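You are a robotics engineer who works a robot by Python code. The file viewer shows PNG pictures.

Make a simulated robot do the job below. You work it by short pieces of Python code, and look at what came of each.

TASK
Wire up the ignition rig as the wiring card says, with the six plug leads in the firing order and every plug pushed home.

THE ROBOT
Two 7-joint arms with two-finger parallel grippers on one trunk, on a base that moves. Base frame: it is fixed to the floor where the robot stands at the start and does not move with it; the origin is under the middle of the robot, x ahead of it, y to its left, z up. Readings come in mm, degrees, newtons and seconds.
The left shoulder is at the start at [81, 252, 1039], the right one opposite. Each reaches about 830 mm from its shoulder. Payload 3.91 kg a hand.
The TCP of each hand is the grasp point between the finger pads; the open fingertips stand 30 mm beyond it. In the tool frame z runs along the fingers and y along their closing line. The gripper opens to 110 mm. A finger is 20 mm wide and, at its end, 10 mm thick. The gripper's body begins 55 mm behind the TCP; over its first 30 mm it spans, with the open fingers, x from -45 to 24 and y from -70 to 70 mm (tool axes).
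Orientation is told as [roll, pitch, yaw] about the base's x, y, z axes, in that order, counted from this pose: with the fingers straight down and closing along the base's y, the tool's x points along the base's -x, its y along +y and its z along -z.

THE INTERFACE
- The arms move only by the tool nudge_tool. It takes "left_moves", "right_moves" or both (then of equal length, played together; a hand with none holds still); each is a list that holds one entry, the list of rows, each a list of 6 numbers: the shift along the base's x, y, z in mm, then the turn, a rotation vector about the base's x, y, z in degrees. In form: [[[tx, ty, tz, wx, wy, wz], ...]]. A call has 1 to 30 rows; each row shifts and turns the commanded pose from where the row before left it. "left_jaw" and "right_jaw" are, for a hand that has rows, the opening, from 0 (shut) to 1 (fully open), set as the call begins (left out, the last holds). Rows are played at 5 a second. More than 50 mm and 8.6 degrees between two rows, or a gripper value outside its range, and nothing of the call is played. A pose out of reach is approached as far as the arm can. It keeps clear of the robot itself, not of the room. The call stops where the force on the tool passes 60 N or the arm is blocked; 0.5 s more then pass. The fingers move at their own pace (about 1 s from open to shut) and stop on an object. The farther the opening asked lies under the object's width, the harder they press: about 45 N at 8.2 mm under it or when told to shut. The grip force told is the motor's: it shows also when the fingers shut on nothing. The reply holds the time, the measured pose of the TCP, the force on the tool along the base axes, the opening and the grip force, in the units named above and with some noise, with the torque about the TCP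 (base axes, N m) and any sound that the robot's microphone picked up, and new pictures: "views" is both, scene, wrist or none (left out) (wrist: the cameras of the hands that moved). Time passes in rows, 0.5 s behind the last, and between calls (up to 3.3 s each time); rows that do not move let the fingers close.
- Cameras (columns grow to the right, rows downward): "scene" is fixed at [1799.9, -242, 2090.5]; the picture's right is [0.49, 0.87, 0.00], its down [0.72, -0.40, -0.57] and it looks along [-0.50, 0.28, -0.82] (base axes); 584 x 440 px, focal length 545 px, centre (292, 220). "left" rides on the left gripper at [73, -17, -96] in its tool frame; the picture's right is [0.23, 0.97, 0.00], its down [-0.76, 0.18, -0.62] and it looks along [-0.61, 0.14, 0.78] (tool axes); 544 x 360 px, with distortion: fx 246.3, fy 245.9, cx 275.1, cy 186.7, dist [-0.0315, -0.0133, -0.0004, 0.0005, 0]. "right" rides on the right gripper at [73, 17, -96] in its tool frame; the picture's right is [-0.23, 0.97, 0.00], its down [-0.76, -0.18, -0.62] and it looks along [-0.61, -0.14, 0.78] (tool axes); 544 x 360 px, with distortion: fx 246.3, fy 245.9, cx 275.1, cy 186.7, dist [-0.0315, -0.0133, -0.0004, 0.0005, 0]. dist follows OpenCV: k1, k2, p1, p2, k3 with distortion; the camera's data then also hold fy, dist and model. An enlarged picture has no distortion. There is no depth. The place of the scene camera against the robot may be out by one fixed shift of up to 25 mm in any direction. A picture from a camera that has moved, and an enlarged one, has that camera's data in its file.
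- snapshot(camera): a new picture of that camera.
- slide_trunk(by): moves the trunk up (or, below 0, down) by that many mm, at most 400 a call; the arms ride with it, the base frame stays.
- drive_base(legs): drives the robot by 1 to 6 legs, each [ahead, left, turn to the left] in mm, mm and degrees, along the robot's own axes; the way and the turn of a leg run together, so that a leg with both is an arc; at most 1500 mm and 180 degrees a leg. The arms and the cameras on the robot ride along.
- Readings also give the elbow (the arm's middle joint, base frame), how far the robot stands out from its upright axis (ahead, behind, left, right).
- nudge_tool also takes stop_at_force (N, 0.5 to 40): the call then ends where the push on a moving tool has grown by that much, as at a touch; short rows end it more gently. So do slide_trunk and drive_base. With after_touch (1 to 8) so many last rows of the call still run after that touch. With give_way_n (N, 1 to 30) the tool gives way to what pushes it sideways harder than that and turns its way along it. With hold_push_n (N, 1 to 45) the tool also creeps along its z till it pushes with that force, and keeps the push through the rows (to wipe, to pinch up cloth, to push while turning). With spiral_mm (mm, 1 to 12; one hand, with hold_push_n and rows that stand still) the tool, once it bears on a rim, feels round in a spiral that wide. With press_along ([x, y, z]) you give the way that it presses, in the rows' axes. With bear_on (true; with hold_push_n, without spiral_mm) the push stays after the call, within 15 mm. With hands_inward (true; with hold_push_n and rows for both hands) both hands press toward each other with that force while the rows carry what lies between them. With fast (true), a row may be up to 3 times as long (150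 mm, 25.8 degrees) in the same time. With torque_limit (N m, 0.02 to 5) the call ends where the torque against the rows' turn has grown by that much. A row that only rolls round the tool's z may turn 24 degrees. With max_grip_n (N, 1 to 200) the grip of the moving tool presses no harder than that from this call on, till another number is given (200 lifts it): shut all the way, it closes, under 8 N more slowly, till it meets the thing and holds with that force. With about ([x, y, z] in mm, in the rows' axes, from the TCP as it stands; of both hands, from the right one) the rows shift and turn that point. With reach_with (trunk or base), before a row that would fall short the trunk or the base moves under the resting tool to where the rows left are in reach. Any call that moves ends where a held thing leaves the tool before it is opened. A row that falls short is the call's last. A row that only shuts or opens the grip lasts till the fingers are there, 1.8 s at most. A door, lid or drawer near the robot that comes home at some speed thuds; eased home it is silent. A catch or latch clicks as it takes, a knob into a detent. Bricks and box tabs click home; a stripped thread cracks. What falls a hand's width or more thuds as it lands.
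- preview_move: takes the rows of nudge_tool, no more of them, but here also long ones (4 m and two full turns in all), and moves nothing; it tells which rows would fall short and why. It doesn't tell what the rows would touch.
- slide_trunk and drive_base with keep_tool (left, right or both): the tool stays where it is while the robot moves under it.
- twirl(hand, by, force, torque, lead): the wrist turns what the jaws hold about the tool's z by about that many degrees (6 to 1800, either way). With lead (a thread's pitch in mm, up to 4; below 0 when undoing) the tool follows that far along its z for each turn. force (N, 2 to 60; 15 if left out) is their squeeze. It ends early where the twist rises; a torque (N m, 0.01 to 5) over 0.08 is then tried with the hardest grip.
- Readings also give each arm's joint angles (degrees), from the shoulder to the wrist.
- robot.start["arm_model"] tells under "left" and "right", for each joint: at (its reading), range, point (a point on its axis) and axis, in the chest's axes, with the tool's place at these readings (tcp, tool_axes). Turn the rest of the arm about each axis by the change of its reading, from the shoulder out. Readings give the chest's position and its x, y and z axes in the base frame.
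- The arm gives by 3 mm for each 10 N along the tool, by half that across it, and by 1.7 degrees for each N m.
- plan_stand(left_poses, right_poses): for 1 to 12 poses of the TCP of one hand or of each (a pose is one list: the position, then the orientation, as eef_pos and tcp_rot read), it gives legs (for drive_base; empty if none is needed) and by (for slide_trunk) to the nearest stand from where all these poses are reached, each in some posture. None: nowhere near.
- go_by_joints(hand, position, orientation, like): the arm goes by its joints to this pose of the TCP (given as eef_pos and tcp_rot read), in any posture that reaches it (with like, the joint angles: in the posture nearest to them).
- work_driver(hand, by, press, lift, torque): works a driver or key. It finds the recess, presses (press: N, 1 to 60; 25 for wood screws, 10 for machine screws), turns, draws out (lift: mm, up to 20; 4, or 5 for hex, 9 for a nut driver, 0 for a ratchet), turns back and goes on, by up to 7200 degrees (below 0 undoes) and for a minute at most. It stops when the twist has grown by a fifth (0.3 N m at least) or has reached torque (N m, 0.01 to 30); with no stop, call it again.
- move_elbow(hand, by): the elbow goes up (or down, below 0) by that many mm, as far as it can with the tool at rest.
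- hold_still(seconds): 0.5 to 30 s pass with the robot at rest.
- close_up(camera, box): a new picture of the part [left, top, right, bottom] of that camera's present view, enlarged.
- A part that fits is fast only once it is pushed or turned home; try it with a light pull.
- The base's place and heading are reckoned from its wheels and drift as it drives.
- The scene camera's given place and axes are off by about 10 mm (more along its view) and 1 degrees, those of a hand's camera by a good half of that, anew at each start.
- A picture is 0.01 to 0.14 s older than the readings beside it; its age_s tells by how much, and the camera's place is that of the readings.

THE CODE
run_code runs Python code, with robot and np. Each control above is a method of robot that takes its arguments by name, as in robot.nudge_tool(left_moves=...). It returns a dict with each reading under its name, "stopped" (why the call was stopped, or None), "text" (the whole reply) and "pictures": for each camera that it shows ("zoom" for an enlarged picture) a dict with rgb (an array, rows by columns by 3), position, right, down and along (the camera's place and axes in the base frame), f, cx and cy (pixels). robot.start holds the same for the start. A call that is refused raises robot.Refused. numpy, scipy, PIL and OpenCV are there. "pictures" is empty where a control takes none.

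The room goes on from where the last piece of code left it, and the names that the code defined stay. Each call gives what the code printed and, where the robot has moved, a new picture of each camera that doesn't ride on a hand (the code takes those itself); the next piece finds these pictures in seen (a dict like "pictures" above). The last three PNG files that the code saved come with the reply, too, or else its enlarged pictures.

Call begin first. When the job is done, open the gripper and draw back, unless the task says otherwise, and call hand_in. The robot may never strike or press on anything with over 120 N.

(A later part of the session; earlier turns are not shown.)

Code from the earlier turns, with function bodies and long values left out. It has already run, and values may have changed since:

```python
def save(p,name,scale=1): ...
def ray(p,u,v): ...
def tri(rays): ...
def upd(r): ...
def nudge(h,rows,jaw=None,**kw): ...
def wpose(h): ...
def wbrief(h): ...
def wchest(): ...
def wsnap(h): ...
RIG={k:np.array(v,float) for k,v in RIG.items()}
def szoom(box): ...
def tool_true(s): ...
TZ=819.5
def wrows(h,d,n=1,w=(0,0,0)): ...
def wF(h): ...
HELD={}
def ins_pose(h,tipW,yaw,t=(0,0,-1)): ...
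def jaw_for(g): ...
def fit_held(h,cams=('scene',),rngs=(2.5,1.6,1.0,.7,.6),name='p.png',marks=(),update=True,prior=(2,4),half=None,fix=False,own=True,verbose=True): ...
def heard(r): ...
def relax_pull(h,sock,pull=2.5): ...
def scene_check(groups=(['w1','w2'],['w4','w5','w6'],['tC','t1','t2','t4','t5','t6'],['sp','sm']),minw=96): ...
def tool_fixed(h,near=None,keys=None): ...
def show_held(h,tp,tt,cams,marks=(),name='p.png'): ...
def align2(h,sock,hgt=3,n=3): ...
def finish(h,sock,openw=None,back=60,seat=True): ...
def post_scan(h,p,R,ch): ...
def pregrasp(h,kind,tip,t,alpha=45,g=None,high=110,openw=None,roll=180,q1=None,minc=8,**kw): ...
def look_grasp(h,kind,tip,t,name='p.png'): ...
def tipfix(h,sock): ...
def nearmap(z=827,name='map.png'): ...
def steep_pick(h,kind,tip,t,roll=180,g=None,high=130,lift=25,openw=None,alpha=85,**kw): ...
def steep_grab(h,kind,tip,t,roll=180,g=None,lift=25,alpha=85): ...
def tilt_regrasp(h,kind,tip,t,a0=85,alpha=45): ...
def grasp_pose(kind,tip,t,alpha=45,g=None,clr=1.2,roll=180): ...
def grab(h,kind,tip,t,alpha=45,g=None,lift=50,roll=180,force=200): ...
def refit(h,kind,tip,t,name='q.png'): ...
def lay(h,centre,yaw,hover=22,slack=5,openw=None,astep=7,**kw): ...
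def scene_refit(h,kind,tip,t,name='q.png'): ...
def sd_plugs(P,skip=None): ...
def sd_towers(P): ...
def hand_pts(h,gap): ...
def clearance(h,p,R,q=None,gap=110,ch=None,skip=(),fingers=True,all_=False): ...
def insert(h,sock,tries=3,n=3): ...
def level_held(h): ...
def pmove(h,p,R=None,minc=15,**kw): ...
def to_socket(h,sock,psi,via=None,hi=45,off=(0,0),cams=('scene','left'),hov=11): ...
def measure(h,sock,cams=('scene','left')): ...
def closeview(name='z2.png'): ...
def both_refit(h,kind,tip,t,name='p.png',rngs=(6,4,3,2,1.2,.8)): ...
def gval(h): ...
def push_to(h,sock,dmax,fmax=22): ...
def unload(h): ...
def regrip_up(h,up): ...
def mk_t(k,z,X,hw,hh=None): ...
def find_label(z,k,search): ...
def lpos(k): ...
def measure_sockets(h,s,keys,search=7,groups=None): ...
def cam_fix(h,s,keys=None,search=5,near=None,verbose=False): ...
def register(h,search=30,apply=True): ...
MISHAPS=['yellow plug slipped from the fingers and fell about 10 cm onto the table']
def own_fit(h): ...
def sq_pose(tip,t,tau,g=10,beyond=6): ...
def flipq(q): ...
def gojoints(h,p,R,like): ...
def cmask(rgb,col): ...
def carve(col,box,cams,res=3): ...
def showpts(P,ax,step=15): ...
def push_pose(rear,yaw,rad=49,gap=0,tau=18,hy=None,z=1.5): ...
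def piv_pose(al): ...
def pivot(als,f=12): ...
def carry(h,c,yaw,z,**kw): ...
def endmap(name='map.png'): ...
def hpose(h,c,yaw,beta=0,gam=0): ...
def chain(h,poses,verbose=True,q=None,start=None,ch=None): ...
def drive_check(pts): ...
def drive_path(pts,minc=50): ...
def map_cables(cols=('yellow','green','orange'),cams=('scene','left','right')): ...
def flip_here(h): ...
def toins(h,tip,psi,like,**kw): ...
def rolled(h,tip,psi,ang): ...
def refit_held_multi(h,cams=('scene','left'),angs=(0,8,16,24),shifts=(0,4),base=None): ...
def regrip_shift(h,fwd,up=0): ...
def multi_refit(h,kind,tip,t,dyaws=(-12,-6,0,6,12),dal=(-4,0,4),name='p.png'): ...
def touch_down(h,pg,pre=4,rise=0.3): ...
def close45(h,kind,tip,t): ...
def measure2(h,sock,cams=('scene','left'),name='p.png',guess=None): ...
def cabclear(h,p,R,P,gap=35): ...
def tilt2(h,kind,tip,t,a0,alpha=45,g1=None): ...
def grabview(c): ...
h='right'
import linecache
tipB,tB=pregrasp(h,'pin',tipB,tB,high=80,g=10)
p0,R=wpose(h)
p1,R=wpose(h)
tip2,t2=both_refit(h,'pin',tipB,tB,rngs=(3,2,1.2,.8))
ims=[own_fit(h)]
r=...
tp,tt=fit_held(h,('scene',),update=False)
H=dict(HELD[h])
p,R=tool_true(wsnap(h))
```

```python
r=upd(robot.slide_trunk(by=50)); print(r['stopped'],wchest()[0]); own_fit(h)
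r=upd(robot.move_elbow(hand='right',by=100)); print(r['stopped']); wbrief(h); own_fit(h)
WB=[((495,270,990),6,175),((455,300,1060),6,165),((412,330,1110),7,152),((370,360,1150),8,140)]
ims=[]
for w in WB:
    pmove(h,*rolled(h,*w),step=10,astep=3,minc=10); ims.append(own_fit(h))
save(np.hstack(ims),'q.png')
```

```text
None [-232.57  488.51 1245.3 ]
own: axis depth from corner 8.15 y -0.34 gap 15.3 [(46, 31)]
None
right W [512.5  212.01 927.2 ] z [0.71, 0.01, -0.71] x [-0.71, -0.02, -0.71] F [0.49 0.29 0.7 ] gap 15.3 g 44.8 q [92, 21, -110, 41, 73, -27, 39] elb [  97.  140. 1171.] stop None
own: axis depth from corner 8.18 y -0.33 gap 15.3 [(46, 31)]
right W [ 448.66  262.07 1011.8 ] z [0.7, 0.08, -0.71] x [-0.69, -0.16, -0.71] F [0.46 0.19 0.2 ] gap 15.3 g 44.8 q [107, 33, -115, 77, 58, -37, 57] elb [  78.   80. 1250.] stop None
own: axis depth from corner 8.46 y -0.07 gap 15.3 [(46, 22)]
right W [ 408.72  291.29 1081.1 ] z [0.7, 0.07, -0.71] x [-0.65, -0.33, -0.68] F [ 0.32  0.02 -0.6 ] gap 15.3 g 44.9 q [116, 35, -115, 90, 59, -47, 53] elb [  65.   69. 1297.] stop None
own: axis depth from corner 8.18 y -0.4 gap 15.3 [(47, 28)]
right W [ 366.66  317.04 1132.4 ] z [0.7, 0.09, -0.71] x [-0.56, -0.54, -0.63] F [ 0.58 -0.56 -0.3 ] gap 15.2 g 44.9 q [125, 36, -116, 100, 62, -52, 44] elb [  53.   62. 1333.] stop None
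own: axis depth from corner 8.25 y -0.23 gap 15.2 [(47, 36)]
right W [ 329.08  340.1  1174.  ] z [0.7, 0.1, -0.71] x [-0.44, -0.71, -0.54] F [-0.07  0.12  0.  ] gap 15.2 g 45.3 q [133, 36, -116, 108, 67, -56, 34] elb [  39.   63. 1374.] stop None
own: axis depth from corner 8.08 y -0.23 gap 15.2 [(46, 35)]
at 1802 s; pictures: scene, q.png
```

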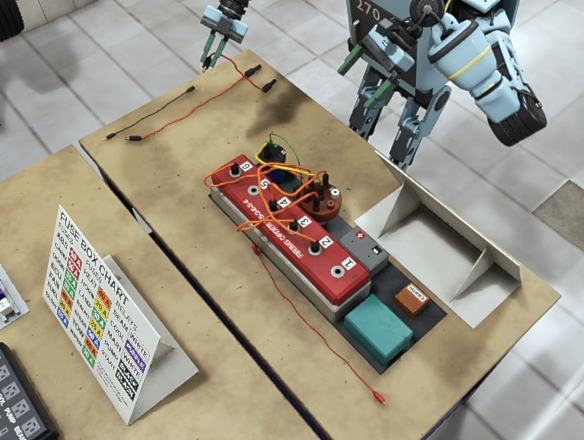

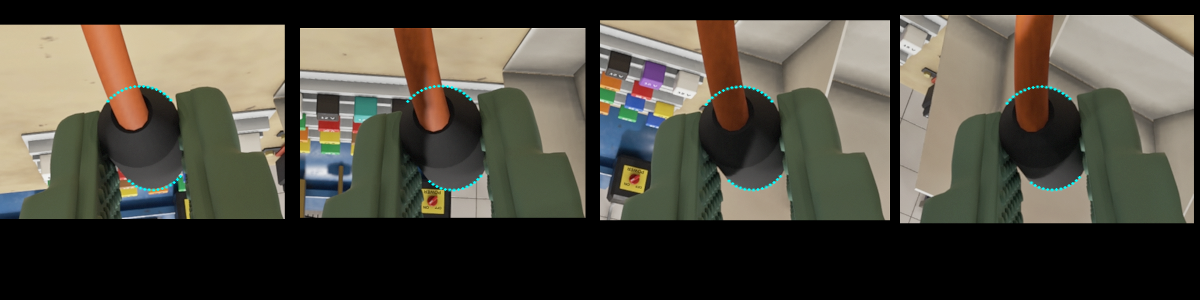

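```python
ims=[]
for w in [((300,420,1150),10,122),((205,480,1100),12,105),((170,520,1050),14,95)]:
    pmove(h,*rolled(h,*w),step=12,astep=3,minc=10); ims.append(own_fit(h))
print(drive_check([(-238,635,0)]))
nearmap()
for psi in (0,10,20,30,40): p1,R1=ins_pose(h,RIG['t5']-[0,0,16],psi); print(psi,clearance(h,p1,R1,gap=22,all_=True))
```

```text
right W [ 261.95  399.96 1174.1 ] z [0.69, 0.12, -0.71] x [-0.22, -0.9, -0.37] F [-0.66 -0.56  0.2 ] gap 15.2 g 44.5 q [137, 30, -116, 118, 65, -61, 31] elb [  45.   95. 1399.] stop None
own: axis depth from corner 8.24 y -0.31 gap 15.2 [(46, 30)]
right W [ 173.91  451.83 1131.7 ] z [0.69, 0.15, -0.71] x [0.02, -0.98, -0.18] F [-0.51 -0.39 -0.3 ] gap 15.2 g 45.1 q [135, 19, -116, 131, 58, -68, 35] elb [  62.  154. 1406.] stop None
own: axis depth from corner 8.12 y -0.42 gap 15.2 [(47, 26)]
right W [ 139.66  495.71 1084.1 ] z [0.69, 0.17, -0.71] x [0.18, -0.98, -0.06] F [0.17 0.27 0.6 ] gap 15.2 g 45.0 q [131, 8, -118, 131, 52, -71, 37] elb [  80.  216. 1394.] stop None
own: axis depth from corner 8.24 y -0.25 gap 15.2 [(46, 30)]
(127, 'right', 'card', [-238.0, 635.0, 0.0])
0 [(-21.3, 'card', [0.0, 0.0, -190.0]), (3.8, 'towers', [-10.0, -11.0, 30.0]), (7.3, 'plugs', [10.0, 22.0, 20.0])]
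10 [(3.8, 'towers', [-10.0, -11.0, 30.0]), (4.9, 'plugs', [10.0, 28.0, 0.0]), (5.0, 'card', [0.0, 0.0, -190.0])]
20 [(2.0, 'plugs', [0.0, 28.0, 0.0]), (3.8, 'towers', [-10.0, 11.0, 30.0]), (18.6, 'cap', [-10.0, -11.0, 30.0])]
30 [(-3.1, 'plugs', [0.0, 28.0, 0.0]), (3.8, 'towers', [-10.0, 11.0, 30.0]), (18.6, 'cap', [-10.0, -11.0, 30.0])]
40 [(-5.3, 'plugs', [-10.0, 28.0, 0.0]), (3.8, 'towers', [-10.0, -11.0, 30.0]), (18.6, 'cap', [-10.0, -11.0, 30.0])]
at 1808 s; pictures: scene, map.png
```

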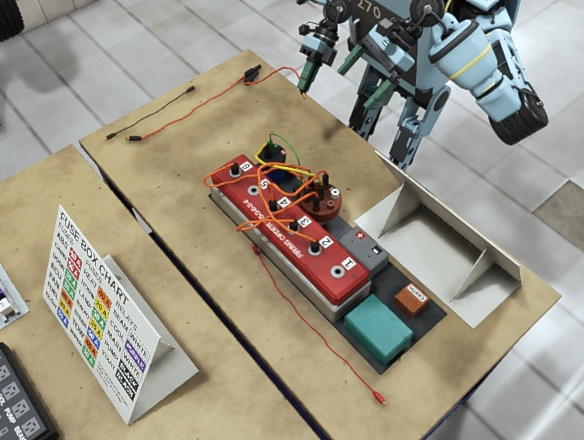

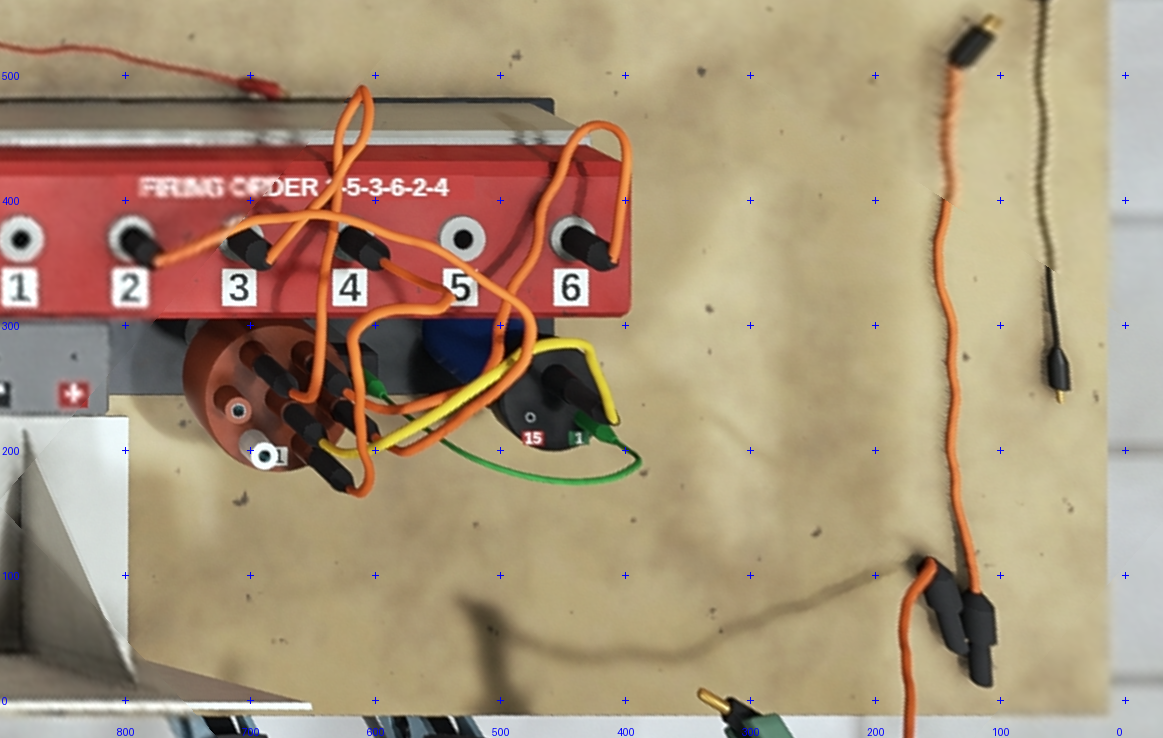

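```python
ims=[]
drive_path([(-238,630,0)]); register('left',search=15); ims.append(own_fit(h))
for w in [((175,670,1025),15,80),((170,695,980),15,45),((185,700,970),15,0)]:
    pmove(h,*rolled(h,*w),step=12,astep=4,minc=10); ims.append(own_fit(h))
nearmap(); save(np.hstack(ims),'q.png')
```

```text
drive clearance (132, 'right', 'card', [-238.0, 630.0, 0.0])
base [-234.28  626.78    0.05] stop None []
reg left 6 dx,dy,dpsi,dz [ 1.73  1.37  0.15 -0.23] res 0.1
reg left 13 dx,dy,dpsi,dz [-0.95 -0.51 -0.08 -0.48] res 0.48
own: axis depth from corner 8.07 y -0.19 gap 15.2 [(46, 27)]
right W [ 150.51  641.98 1059.3 ] z [0.68, 0.18, -0.71] x [0.37, -0.92, 0.13] F [-0.48  0.12 -0.3 ] gap 15.2 g 45.0 q [130, 4, -123, 127, 49, -67, 24] elb [  79.  374. 1389.] stop None
own: axis depth from corner 8.18 y -0.24 gap 15.2 [(46, 32)]
right W [ 149.56  675.87 1023.8 ] z [0.68, 0.18, -0.71] x [0.67, -0.55, 0.5] F [ 0.36 -0.61 -0.6 ] gap 15.2 g 45.2 q [133, -8, -129, 121, 48, -61, -1] elb [  67.  447. 1394.] stop None
own: axis depth from corner 8.19 y -0.13 gap 15.2 [(45, 26)]
right W [ 165.88  694.92 1018.  ] z [0.68, 0.18, -0.71] x [0.69, 0.18, 0.71] F [-0.66 -0.14 -0.7 ] gap 15.2 g 45.2 q [128, -8, -127, 116, 48, -62, -51] elb [  81.  445. 1368.] stop None
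own: axis depth from corner 8.18 y -0.14 gap 15.2 [(47, 46)]
at 1821 s; pictures: scene, map.png, q.png
```

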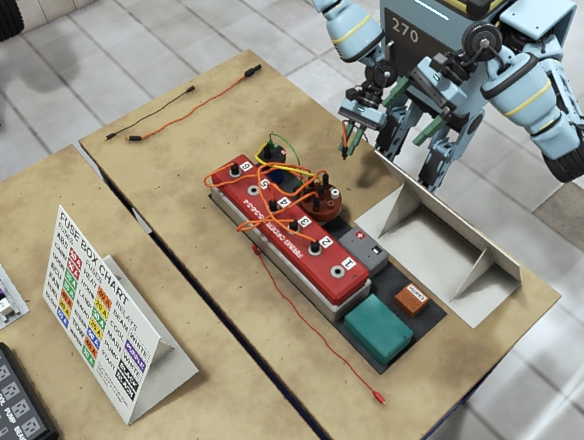

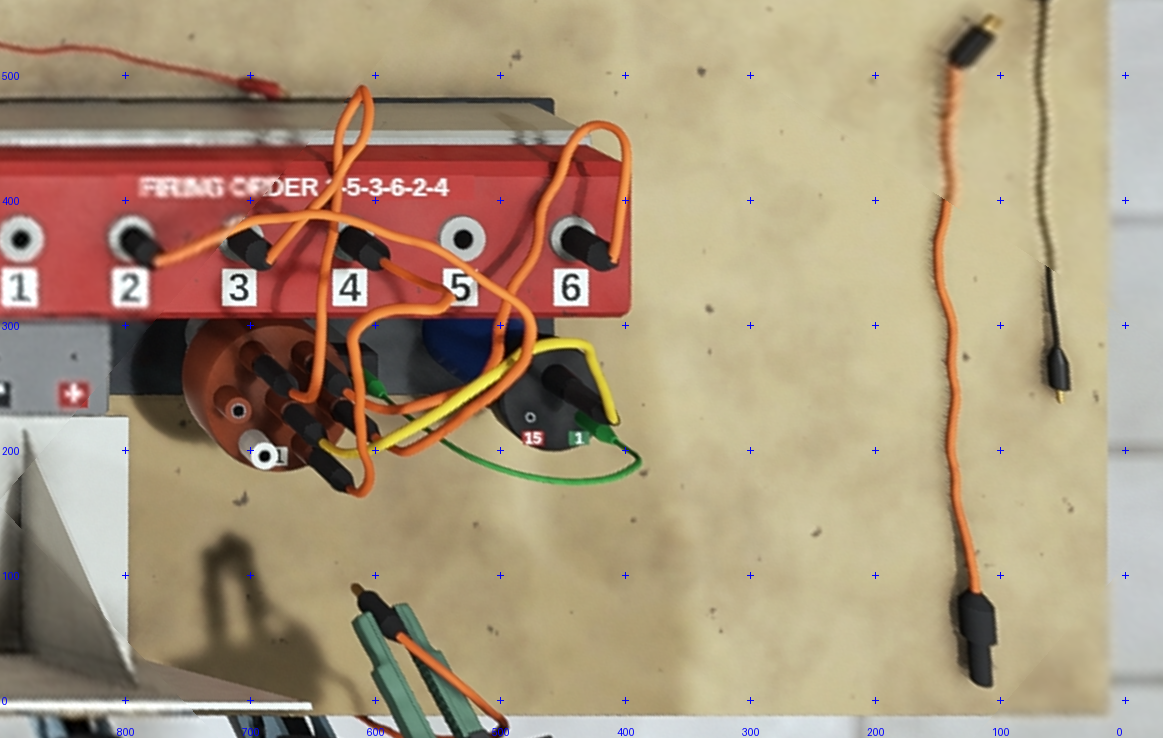

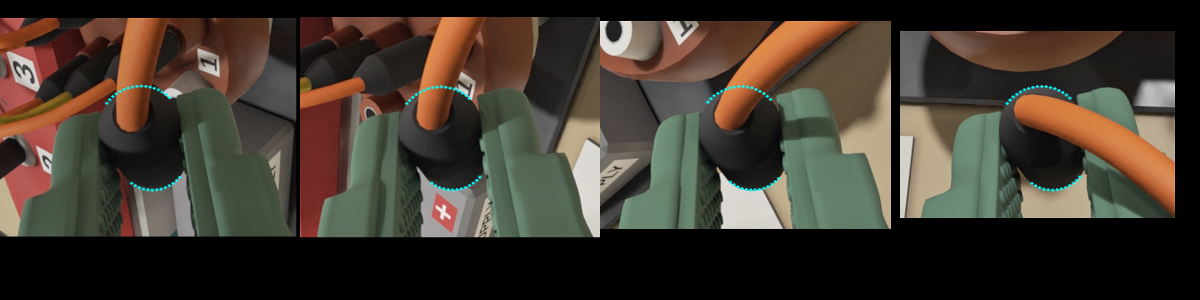

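```python
save(szoom([300,60,420,200])['rgb'],'a.png'); save(wsnap('left'),'l.png',2); save(wsnap('right'),'r.png',2); wbrief(h)
```

```text
right W [ 165.88  694.92 1018.  ] z [0.68, 0.18, -0.71] x [0.69, 0.18, 0.71] F [-0.66 -0.14 -0.7 ] gap 15.2 g 45.2 q [128, -8, -127, 116, 48, -62, -51] elb [  81.  445. 1368.] stop None
at 1823 s; pictures: a.png, l.png, r.png
```

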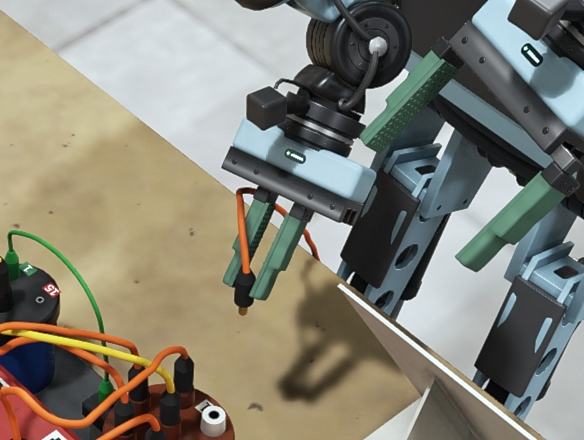

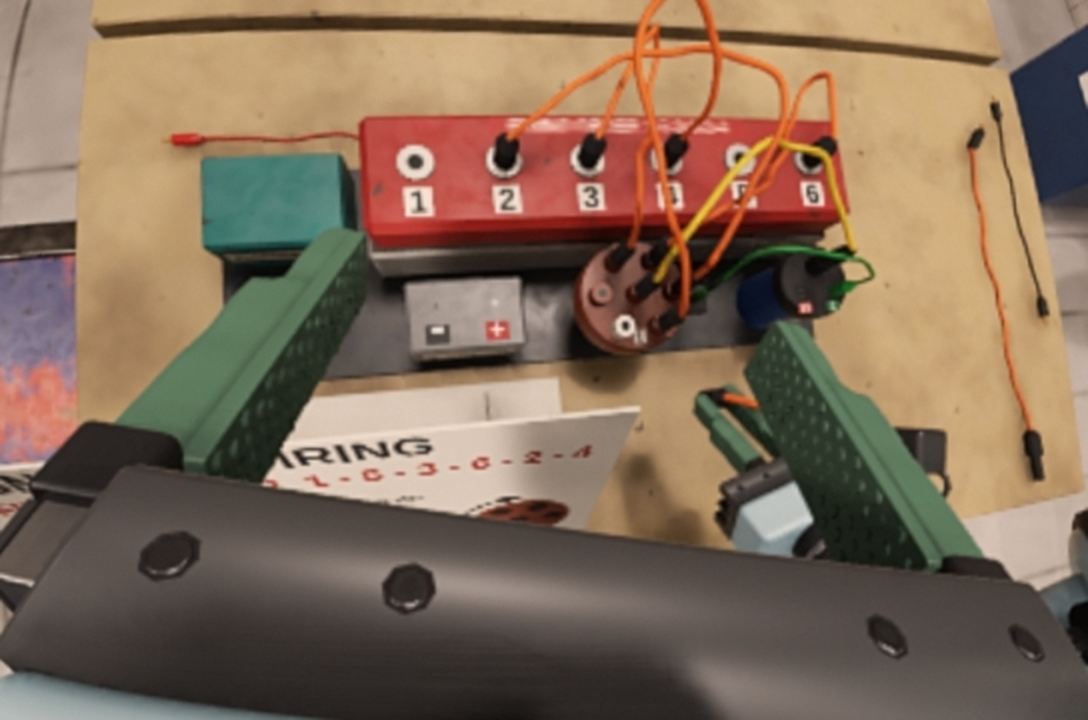

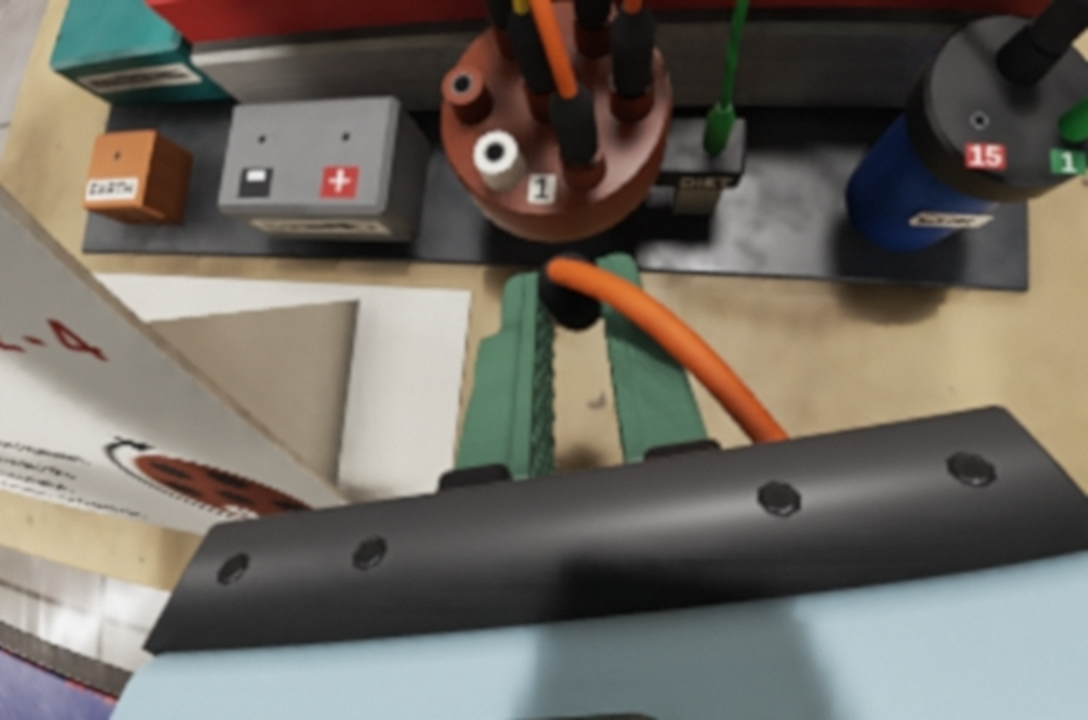

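```python
MISHAPS.append("lead 5's boot slid over the table's near edge while dragged and hung by its cable (pin held); lifted back")
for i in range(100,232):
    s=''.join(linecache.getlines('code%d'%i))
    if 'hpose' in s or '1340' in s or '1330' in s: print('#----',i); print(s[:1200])
print(robot.start['arm_model']['right'] if False else [ (j['range']) for j in robot.start['arm_model']['right']['joints']] if 'joints' in robot.start['arm_model']['right'] else robot.start['arm_model']['right'].keys())
```

```text
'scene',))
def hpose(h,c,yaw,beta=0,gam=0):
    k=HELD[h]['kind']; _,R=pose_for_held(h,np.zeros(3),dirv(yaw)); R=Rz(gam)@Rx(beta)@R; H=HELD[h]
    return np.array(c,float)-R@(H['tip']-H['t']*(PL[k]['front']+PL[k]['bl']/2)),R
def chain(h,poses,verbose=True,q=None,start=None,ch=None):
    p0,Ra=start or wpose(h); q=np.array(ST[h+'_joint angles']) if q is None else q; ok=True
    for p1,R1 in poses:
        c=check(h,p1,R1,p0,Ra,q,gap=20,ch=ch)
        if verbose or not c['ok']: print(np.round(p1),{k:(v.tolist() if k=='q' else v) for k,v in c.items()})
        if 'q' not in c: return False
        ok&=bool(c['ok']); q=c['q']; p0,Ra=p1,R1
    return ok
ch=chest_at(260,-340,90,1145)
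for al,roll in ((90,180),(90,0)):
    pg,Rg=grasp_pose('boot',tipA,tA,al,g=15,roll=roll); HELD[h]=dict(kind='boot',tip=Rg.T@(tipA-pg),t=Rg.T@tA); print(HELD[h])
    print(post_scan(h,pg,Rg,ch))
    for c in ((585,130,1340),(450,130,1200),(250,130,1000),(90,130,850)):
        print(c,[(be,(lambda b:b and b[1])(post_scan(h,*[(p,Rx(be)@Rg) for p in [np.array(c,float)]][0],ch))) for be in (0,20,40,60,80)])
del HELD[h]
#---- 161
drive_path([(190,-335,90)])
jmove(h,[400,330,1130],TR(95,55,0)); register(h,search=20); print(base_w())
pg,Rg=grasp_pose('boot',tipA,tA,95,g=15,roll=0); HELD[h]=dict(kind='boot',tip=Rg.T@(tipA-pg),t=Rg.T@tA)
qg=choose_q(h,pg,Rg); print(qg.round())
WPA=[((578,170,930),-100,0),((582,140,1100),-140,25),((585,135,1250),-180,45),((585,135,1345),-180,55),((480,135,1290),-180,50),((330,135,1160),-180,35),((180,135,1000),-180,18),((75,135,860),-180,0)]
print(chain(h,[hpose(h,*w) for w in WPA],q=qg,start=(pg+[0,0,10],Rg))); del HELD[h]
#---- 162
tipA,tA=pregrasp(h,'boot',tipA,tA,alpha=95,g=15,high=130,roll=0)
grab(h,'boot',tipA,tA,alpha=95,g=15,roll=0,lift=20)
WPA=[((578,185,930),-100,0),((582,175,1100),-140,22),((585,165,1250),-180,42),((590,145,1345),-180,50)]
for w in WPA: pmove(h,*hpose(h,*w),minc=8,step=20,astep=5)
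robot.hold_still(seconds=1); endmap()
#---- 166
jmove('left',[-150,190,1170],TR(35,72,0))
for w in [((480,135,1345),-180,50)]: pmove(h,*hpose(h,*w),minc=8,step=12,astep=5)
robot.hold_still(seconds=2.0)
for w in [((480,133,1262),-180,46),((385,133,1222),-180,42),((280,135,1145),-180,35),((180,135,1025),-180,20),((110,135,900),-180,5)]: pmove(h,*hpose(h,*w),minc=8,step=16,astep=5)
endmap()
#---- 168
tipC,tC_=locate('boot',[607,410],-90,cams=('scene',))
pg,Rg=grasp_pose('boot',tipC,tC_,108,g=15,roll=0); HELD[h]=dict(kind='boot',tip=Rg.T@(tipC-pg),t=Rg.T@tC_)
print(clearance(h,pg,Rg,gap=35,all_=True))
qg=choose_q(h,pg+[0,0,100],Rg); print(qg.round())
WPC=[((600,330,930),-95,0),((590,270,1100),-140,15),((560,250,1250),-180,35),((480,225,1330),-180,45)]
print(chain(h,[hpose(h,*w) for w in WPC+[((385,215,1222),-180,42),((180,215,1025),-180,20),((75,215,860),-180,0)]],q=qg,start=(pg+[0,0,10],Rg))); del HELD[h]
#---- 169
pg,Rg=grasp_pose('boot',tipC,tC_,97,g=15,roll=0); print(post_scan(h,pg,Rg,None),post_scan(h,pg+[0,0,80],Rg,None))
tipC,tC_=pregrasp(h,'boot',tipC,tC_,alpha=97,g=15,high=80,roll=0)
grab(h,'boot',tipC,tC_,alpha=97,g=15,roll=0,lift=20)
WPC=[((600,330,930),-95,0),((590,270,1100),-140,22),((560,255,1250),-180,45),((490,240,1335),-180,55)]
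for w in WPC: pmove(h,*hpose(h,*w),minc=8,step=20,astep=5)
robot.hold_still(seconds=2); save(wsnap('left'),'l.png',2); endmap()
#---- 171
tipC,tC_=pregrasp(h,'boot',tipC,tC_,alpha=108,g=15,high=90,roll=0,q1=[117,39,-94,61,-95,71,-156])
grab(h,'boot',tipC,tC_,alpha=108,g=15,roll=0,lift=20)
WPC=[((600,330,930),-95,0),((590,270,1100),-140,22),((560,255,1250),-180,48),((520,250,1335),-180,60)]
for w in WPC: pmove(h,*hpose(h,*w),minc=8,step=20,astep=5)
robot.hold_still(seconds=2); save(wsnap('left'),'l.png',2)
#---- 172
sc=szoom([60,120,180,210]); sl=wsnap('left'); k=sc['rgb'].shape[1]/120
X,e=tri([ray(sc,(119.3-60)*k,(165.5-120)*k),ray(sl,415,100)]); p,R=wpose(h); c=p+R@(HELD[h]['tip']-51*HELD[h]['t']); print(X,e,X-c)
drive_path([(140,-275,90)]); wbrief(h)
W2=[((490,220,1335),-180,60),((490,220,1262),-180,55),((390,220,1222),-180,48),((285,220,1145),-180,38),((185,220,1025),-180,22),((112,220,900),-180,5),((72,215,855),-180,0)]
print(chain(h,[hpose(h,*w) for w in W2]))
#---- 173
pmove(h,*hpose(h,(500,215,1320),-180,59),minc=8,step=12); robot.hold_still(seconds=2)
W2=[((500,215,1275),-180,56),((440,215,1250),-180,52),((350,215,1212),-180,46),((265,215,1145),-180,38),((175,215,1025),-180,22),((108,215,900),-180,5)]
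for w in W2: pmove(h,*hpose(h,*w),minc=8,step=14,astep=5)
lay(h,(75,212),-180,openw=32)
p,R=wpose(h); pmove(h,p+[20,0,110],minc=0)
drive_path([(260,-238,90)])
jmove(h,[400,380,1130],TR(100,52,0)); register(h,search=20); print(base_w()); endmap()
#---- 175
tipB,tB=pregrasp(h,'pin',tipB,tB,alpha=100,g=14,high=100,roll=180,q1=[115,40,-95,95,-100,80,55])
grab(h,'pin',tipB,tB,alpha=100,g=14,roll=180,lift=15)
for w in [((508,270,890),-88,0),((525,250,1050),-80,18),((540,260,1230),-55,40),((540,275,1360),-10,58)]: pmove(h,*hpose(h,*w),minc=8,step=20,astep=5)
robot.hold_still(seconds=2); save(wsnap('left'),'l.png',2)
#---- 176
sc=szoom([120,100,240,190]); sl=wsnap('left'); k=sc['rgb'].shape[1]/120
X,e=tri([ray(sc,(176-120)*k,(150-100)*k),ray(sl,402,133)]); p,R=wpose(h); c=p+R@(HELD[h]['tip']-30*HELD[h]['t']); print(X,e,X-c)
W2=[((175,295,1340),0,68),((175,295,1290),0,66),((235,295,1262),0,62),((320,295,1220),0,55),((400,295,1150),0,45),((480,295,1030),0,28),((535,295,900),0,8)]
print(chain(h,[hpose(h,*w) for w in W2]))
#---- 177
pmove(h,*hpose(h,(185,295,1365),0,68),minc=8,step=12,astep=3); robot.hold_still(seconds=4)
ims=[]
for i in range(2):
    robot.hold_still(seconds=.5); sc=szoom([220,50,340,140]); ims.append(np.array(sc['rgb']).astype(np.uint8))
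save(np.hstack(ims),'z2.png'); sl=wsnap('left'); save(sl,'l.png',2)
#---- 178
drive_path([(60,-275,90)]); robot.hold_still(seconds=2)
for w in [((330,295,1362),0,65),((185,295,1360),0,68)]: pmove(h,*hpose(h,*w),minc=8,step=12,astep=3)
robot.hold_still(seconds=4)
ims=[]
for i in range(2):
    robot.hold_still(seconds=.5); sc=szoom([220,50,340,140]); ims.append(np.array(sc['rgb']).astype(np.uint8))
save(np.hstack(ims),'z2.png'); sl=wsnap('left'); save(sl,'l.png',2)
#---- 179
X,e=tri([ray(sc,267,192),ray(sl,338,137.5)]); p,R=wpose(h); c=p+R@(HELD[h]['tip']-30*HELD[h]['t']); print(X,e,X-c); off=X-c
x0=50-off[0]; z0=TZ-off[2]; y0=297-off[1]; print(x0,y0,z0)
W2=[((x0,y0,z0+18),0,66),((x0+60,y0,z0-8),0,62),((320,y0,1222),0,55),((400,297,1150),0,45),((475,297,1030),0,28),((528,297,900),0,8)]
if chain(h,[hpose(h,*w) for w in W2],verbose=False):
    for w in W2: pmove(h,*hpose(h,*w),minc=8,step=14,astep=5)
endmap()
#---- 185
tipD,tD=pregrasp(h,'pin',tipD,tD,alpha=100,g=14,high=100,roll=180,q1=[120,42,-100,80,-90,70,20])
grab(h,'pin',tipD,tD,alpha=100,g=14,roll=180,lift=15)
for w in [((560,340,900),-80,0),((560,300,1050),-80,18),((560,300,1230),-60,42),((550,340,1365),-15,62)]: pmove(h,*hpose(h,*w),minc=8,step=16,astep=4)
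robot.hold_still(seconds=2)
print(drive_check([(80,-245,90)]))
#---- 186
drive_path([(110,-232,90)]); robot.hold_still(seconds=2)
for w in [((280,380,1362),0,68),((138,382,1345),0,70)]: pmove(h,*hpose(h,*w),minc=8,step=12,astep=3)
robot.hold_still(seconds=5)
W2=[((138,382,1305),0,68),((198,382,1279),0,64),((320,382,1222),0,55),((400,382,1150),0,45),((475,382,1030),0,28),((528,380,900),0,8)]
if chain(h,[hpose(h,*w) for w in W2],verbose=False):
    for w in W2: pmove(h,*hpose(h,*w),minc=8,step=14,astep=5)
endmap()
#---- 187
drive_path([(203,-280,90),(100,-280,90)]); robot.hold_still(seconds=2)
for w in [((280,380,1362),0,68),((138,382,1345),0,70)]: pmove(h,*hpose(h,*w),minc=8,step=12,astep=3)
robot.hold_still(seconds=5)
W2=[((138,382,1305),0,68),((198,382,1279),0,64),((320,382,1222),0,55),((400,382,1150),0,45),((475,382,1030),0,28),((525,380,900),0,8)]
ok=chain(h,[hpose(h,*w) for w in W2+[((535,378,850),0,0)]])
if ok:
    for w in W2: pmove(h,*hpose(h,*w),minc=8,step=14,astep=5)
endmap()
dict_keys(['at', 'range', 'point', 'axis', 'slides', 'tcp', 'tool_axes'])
at 1823 s; pictures: none, as the robot has not moved
```

```python
WL=[((180,685,1030),15,40),((190,650,1110),14,85),((220,610,1190),12,110),((240,560,1270),10,125),((250,500,1345),10,130)]
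print(chain(h,[rolled(h,*w) for w in WL]))
for w in WL[:3]:
    pmove(h,*rolled(h,*w),step=8,astep=3,minc=10,stop_at_force=3); own_fit(h)
save(szoom([270,20,420,200])['rgb'],'a.png')
```

```text
[ 160.  667. 1074.] {'ok': np.True_, 'clear': (43.2, 'card', [24.0, -70.0, -55.0]), 'margin': 16.5, 'jump': 5, 'q': [137.0, -2.0, -125.0, 123.0, 54.0, -59.0, -14.0]}
[ 163.  624. 1145.] {'ok': np.True_, 'clear': (79.8, 'card', [-24.0, -70.0, -55.0]), 'margin': 15.8, 'jump': 4, 'q': [152.0, 5.0, -126.0, 128.0, 64.0, -51.0, 25.0]}
[ 186.  585. 1219.] {'ok': np.True_, 'clear': (167.2, 'card', [-10.0, 10.0, 30.0]), 'margin': 4.6, 'jump': 3, 'q': [165.0, 12.0, -131.0, 125.0, 81.0, -41.0, 33.0]}
[ 202.  538. 1296.] {'ok': np.True_, 'clear': (228.8, 'card', [-10.0, 20.0, 30.0]), 'margin': 4.5, 'jump': 4, 'q': [164.0, 27.0, -123.0, 120.0, 93.0, -53.0, 26.0]}
[ 211.  479. 1370.] {'ok': np.True_, 'clear': (306.1, 'plugs', [10.0, 20.0, 30.0]), 'margin': 5.8, 'jump': 4, 'q': [162.0, 39.0, -114.0, 113.0, 99.0, -66.0, 12.0]}
True
right W [ 159.19  666.29 1073.  ] z [0.68, 0.18, -0.71] x [0.69, -0.48, 0.54] F [ 0.22  0.05 -0.1 ] gap 15.2 g 45.1 q [126, 5, -116, 123, 51, -71, -24] elb [  92.  374. 1365.] stop None
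own: axis depth from corner 8.22 y -0.21 gap 15.2 [(47, 35)]
right W [ 164.05  624.28 1145.5 ] z [0.68, 0.17, -0.71] x [0.3, -0.95, 0.06] F [-0.56 -0.58 -0.6 ] gap 15.1 g 44.7 q [124, 18, -102, 128, 59, -79, 8] elb [  81.  297. 1362.] stop None
own: axis depth from corner 8.18 y -0.16 gap 15.1 [(45, 20)]
right W [ 185.24  583.98 1218.3 ] z [0.69, 0.14, -0.71] x [-0.04, -0.97, -0.24] F [-0.39 -0.31 -0.1 ] gap 15.1 g 45.1 q [128, 27, -94, 126, 68, -82, 20] elb [  61.  249. 1375.] stop None
own: axis depth from corner 8.29 y -0.03 gap 15.1 [(45, 29)]
at 1839 s; pictures: scene, a.png
```

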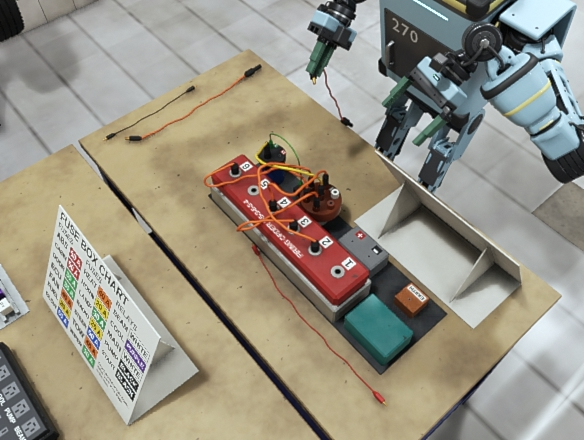

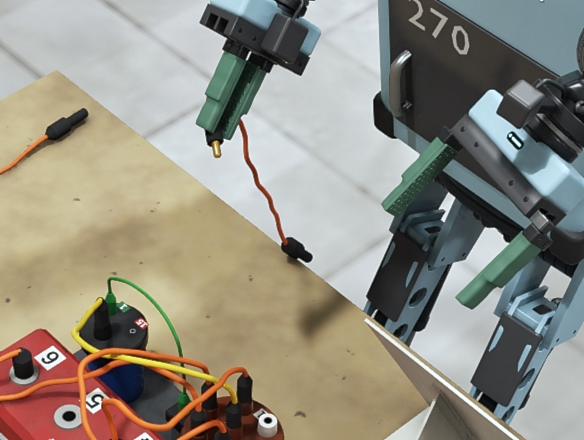

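```python
for w in [((235,580,1250),10,122),((230,520,1320),10,130),((215,440,1350),8,135)]:
    pmove(h,*rolled(h,*w),step=8,astep=3,minc=10,stop_at_force=3); own_fit(h)
robot.hold_still(seconds=3)
sc=szoom([250,20,370,140]); save(sc['rgb'],'a.png'); sl=wsnap('left'); save(sl,'l.png',2)
```

```text
right W [ 198.6   559.52 1276.3 ] z [0.7, 0.13, -0.7] x [-0.22, -0.9, -0.38] F [-0.78  0.2  -0.5 ] gap 15.1 g 44.9 q [130, 31, -89, 121, 75, -84, 24] elb [  41.  230. 1390.] stop None
own: axis depth from corner 8.51 y -0.07 gap 15.1 [(44, 29)]
right W [ 190.06  496.16 1344.5 ] z [0.7, 0.12, -0.71] x [-0.31, -0.84, -0.45] F [-0.12  0.34 -0.9 ] gap 15.1 g 44.8 q [135, 40, -83, 119, 84, -87, 20] elb [   2.  179. 1402.] stop None
own: axis depth from corner 8.07 y 0.37 gap 15.1 [(47, 17)]
right W [ 173.97  421.42 1375.5 ] z [0.7, 0.09, -0.71] x [-0.4, -0.77, -0.5] F [0.12 0.07 0.1 ] gap 15.1 g 44.4 q [139, 51, -80, 120, 90, -91, 18] elb [ -41.  135. 1390.] stop None
own: axis depth from corner 8.31 y -0.06 gap 15.1 [(45, 32)]
at 1859 s; pictures: scene, a.png, l.png
```

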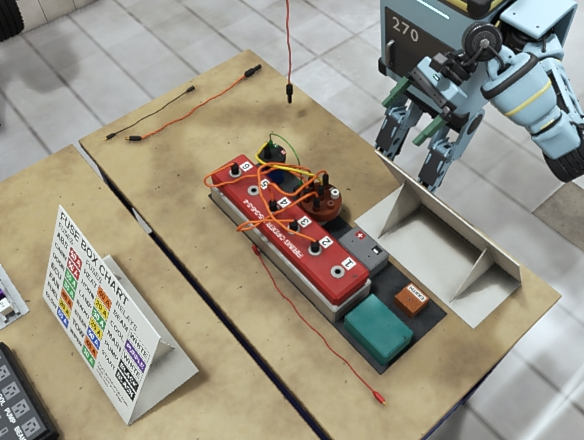

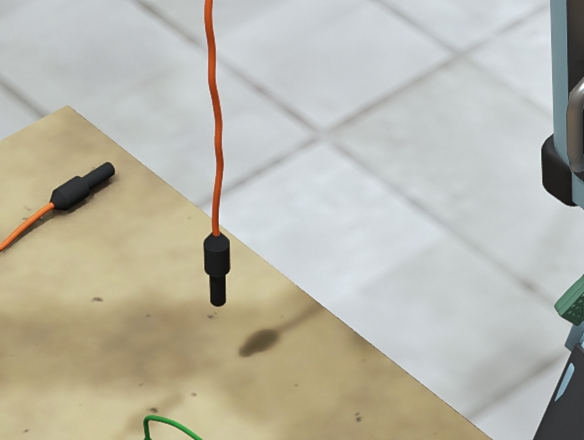

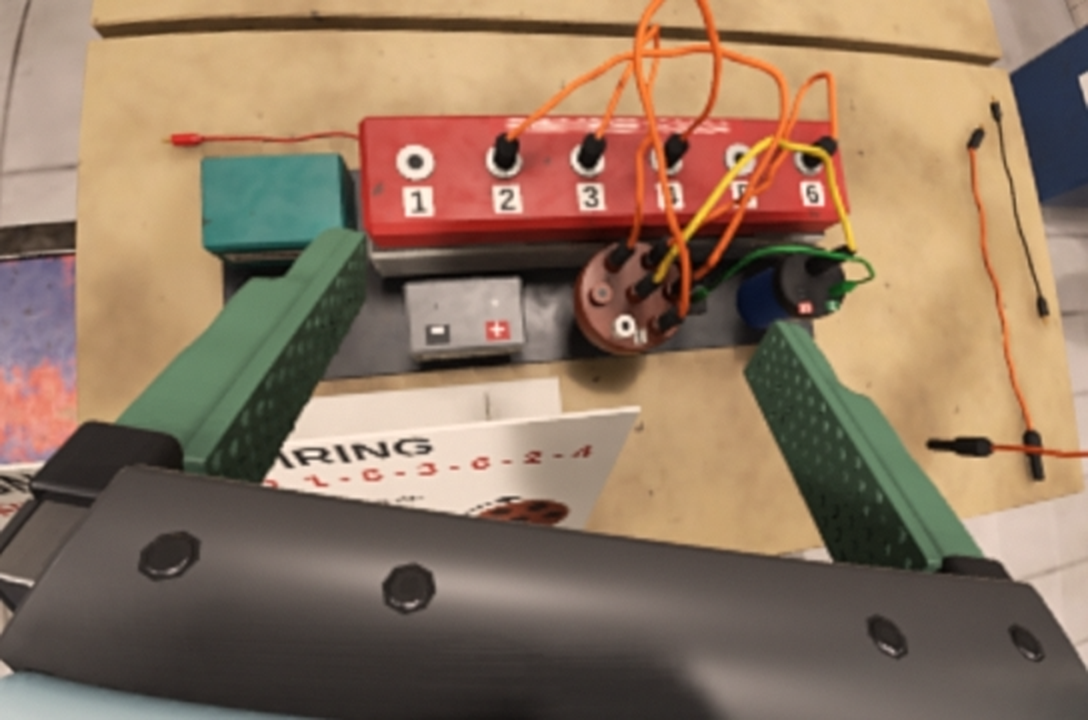

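```python
X,e=tri([ray(sc,218,303),ray(sl,464.5,222)]); p,R=wpose(h); tipP=p+R@HELD[h]['tip']; off=X-tipP; print(X,e,tipP,off)
x0,y0,z0=135-off[0],390-off[1],TZ-off[2]; print(x0,y0,z0)
WL=[((x0,y0,z0+15),8,135),((x0+8,y0+45,z0-10),8,132),((x0+5,y0+130,z0-48),10,122),((200,640,1200),13,105),((200,690,1110),16,80),((205,712,1040),17,45),((215,720,990),17,0)]
print(chain(h,[rolled(h,*w) for w in WL]))
```

```text
[104.29 381.5  897.55] [0.8, 0.8] [ 214.9   440.04 1351.17] [-110.61  -58.53 -453.63]
245.60640086132386 448.53043846908446 1273.1258847480217
[ 205.  429. 1313.] {'ok': np.True_, 'clear': (317.8, 'plugs', [10.0, 20.0, 30.0]), 'margin': 20.9, 'jump': 4, 'q': [129.0, 52.0, -82.0, 123.0, 80.0, -85.0, 20.0]}
[ 213.  474. 1288.] {'ok': np.True_, 'clear': (282.4, 'plugs', [10.0, 20.0, 30.0]), 'margin': 20.8, 'jump': 3, 'q': [120.0, 44.0, -77.0, 123.0, 73.0, -90.0, 22.0]}
[ 213.  556. 1252.] {'ok': np.True_, 'clear': (243.3, 'card', [-24.0, 70.0, -55.0]), 'margin': 17.9, 'jump': 4, 'q': [109.0, 29.0, -72.0, 121.0, 63.0, -97.0, 18.0]}
[ 168.  614. 1230.] {'ok': np.True_, 'clear': (186.5, 'card', [-10.0, 20.0, 30.0]), 'margin': 9.8, 'jump': 3, 'q': [104.0, 18.0, -69.0, 124.0, 58.0, -105.0, 7.0]}
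[ 175.  664. 1146.] {'ok': np.True_, 'clear': (122.1, 'card', [-10.0, -10.0, 30.0]), 'margin': 9.9, 'jump': 5, 'q': [90.0, 11.0, -74.0, 121.0, 41.0, -103.0, -21.0]}
[ 186.  692. 1083.] {'ok': np.True_, 'clear': (54.3, 'card', [-24.0, -70.0, -55.0]), 'margin': 12.2, 'jump': 5, 'q': [81.0, 8.0, -77.0, 115.0, 30.0, -99.0, -60.0]}
[ 195.  714. 1037.] {'ok': np.True_, 'clear': (21.0, 'card', [24.0, -70.0, -55.0]), 'margin': 16.7, 'jump': 5, 'q': [75.0, 5.0, -79.0, 109.0, 23.0, -94.0, -107.0]}
True
at 1859 s; pictures: none, as the robot has not moved
```

```python
pmove(h,*rolled(h,*WL[0]),step=8,astep=3,minc=10); robot.hold_still(seconds=2)
for w in WL[1:4]:
    pmove(h,*rolled(h,*w),step=10,astep=3,minc=10); own_fit(h)
nearmap()
```

```text
right W [ 205.01  431.04 1311.7 ] z [0.7, 0.1, -0.71] x [-0.4, -0.77, -0.5] F [-0.66 -0.14 -0.4 ] gap 15.1 g 45.2 q [131, 52, -84, 123, 81, -85, 20] elb [ -27.  132. 1360.] stop None
right W [ 214.12  472.78 1288.5 ] z [0.7, 0.11, -0.71] x [-0.36, -0.8, -0.48] F [ 0.07 -0.12 -1.  ] gap 15.1 g 45.5 q [130, 45, -87, 123, 77, -83, 23] elb [   3.  160. 1366.] stop None
own: axis depth from corner 8.25 y -0.26 gap 15.1 [(46, 32)]
right W [ 212.76  554.35 1252.2 ] z [0.69, 0.12, -0.71] x [-0.22, -0.9, -0.38] F [0.53 0.07 0.2 ] gap 15.1 g 45.0 q [129, 32, -90, 121, 72, -82, 24] elb [  49.  228. 1371.] stop None
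own: axis depth from corner 8.44 y -0.16 gap 15.1 [(45, 28)]
right W [ 167.35  615.8  1232.  ] z [0.69, 0.15, -0.71] x [0.03, -0.98, -0.18] F [ 0.07 -0.95 -0.2 ] gap 15.1 g 45.0 q [130, 22, -92, 124, 71, -83, 18] elb [  62.  281. 1390.] stop None
own: axis depth from corner 8.6 y -0.38 gap 15.1 [(46, 22)]
at 1870 s; pictures: scene, map.png
```

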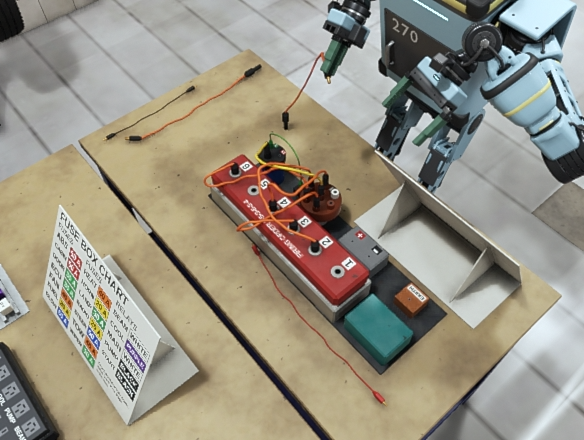

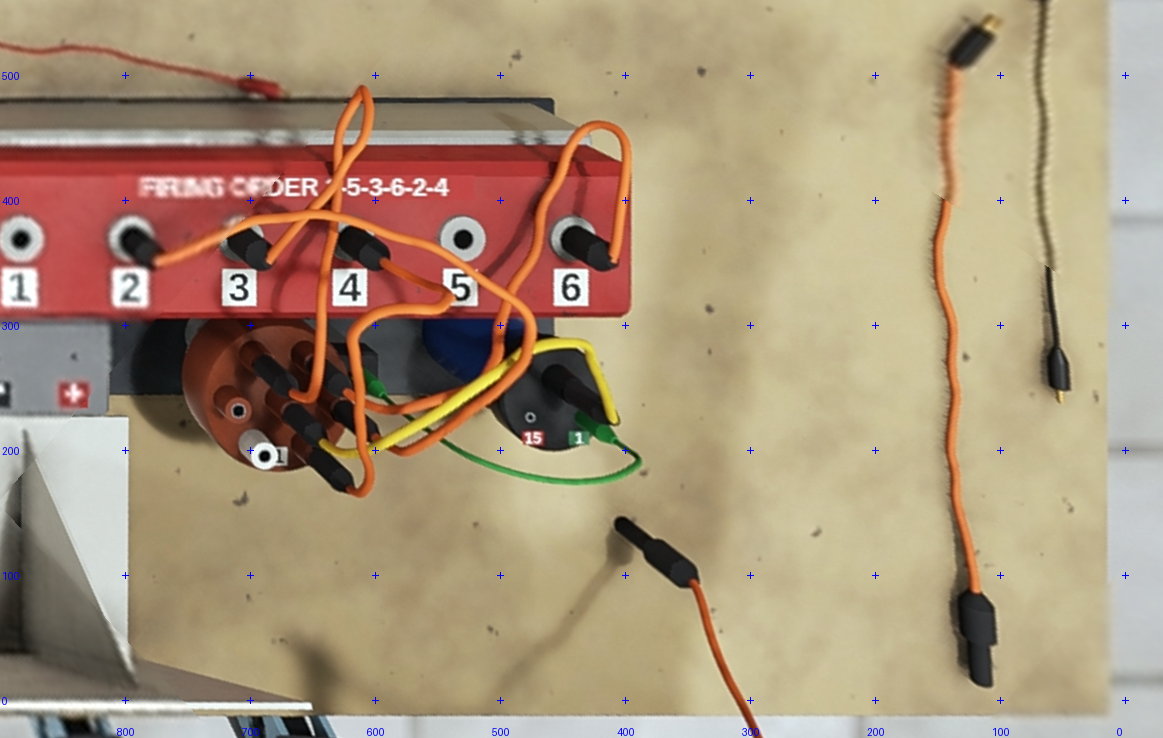

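```python
for w in [((200,690,1110),16,80),((208,708,1040),17,45),((222,712,992),17,0)]:
    pmove(h,*rolled(h,*w),step=10,astep=3,minc=10); own_fit(h)
nearmap(); save(wsnap('right'),'r.png',2); save(wsnap('left'),'l.png',2)
```

```text
right W [ 177.43  662.14 1145.1 ] z [0.67, 0.2, -0.71] x [0.4, -0.91, 0.12] F [ 0.43 -0.73  0.  ] gap 15.1 g 44.5 q [124, 12, -103, 121, 59, -76, 0] elb [  87.  332. 1362.] stop None
own: axis depth from corner 8.43 y -0.03 gap 15.1 [(45, 26)]
right W [ 187.17  688.97 1082.1 ] z [0.68, 0.21, -0.71] x [0.68, -0.53, 0.5] F [-0.27 -0.65  1.2 ] gap 15.1 g 44.5 q [124, 4, -114, 116, 52, -68, -26] elb [  94.  377. 1358.] stop None
own: axis depth from corner 8.59 y -0.26 gap 15.1 [(43, 19)]
right W [ 204.34  706.47 1037.2 ] z [0.67, 0.21, -0.71] x [0.68, 0.21, 0.71] F [ 0.17 -0.15  1.  ] gap 15.4 g 44.8 q [129, -6, -126, 109, 52, -56, -61] elb [  82.  434. 1373.] stop None
own: axis depth from corner 8.65 y -0.5 gap 15.4 [(46, 20)]
at 1881 s; pictures: scene, map.png, r.png, l.png
```

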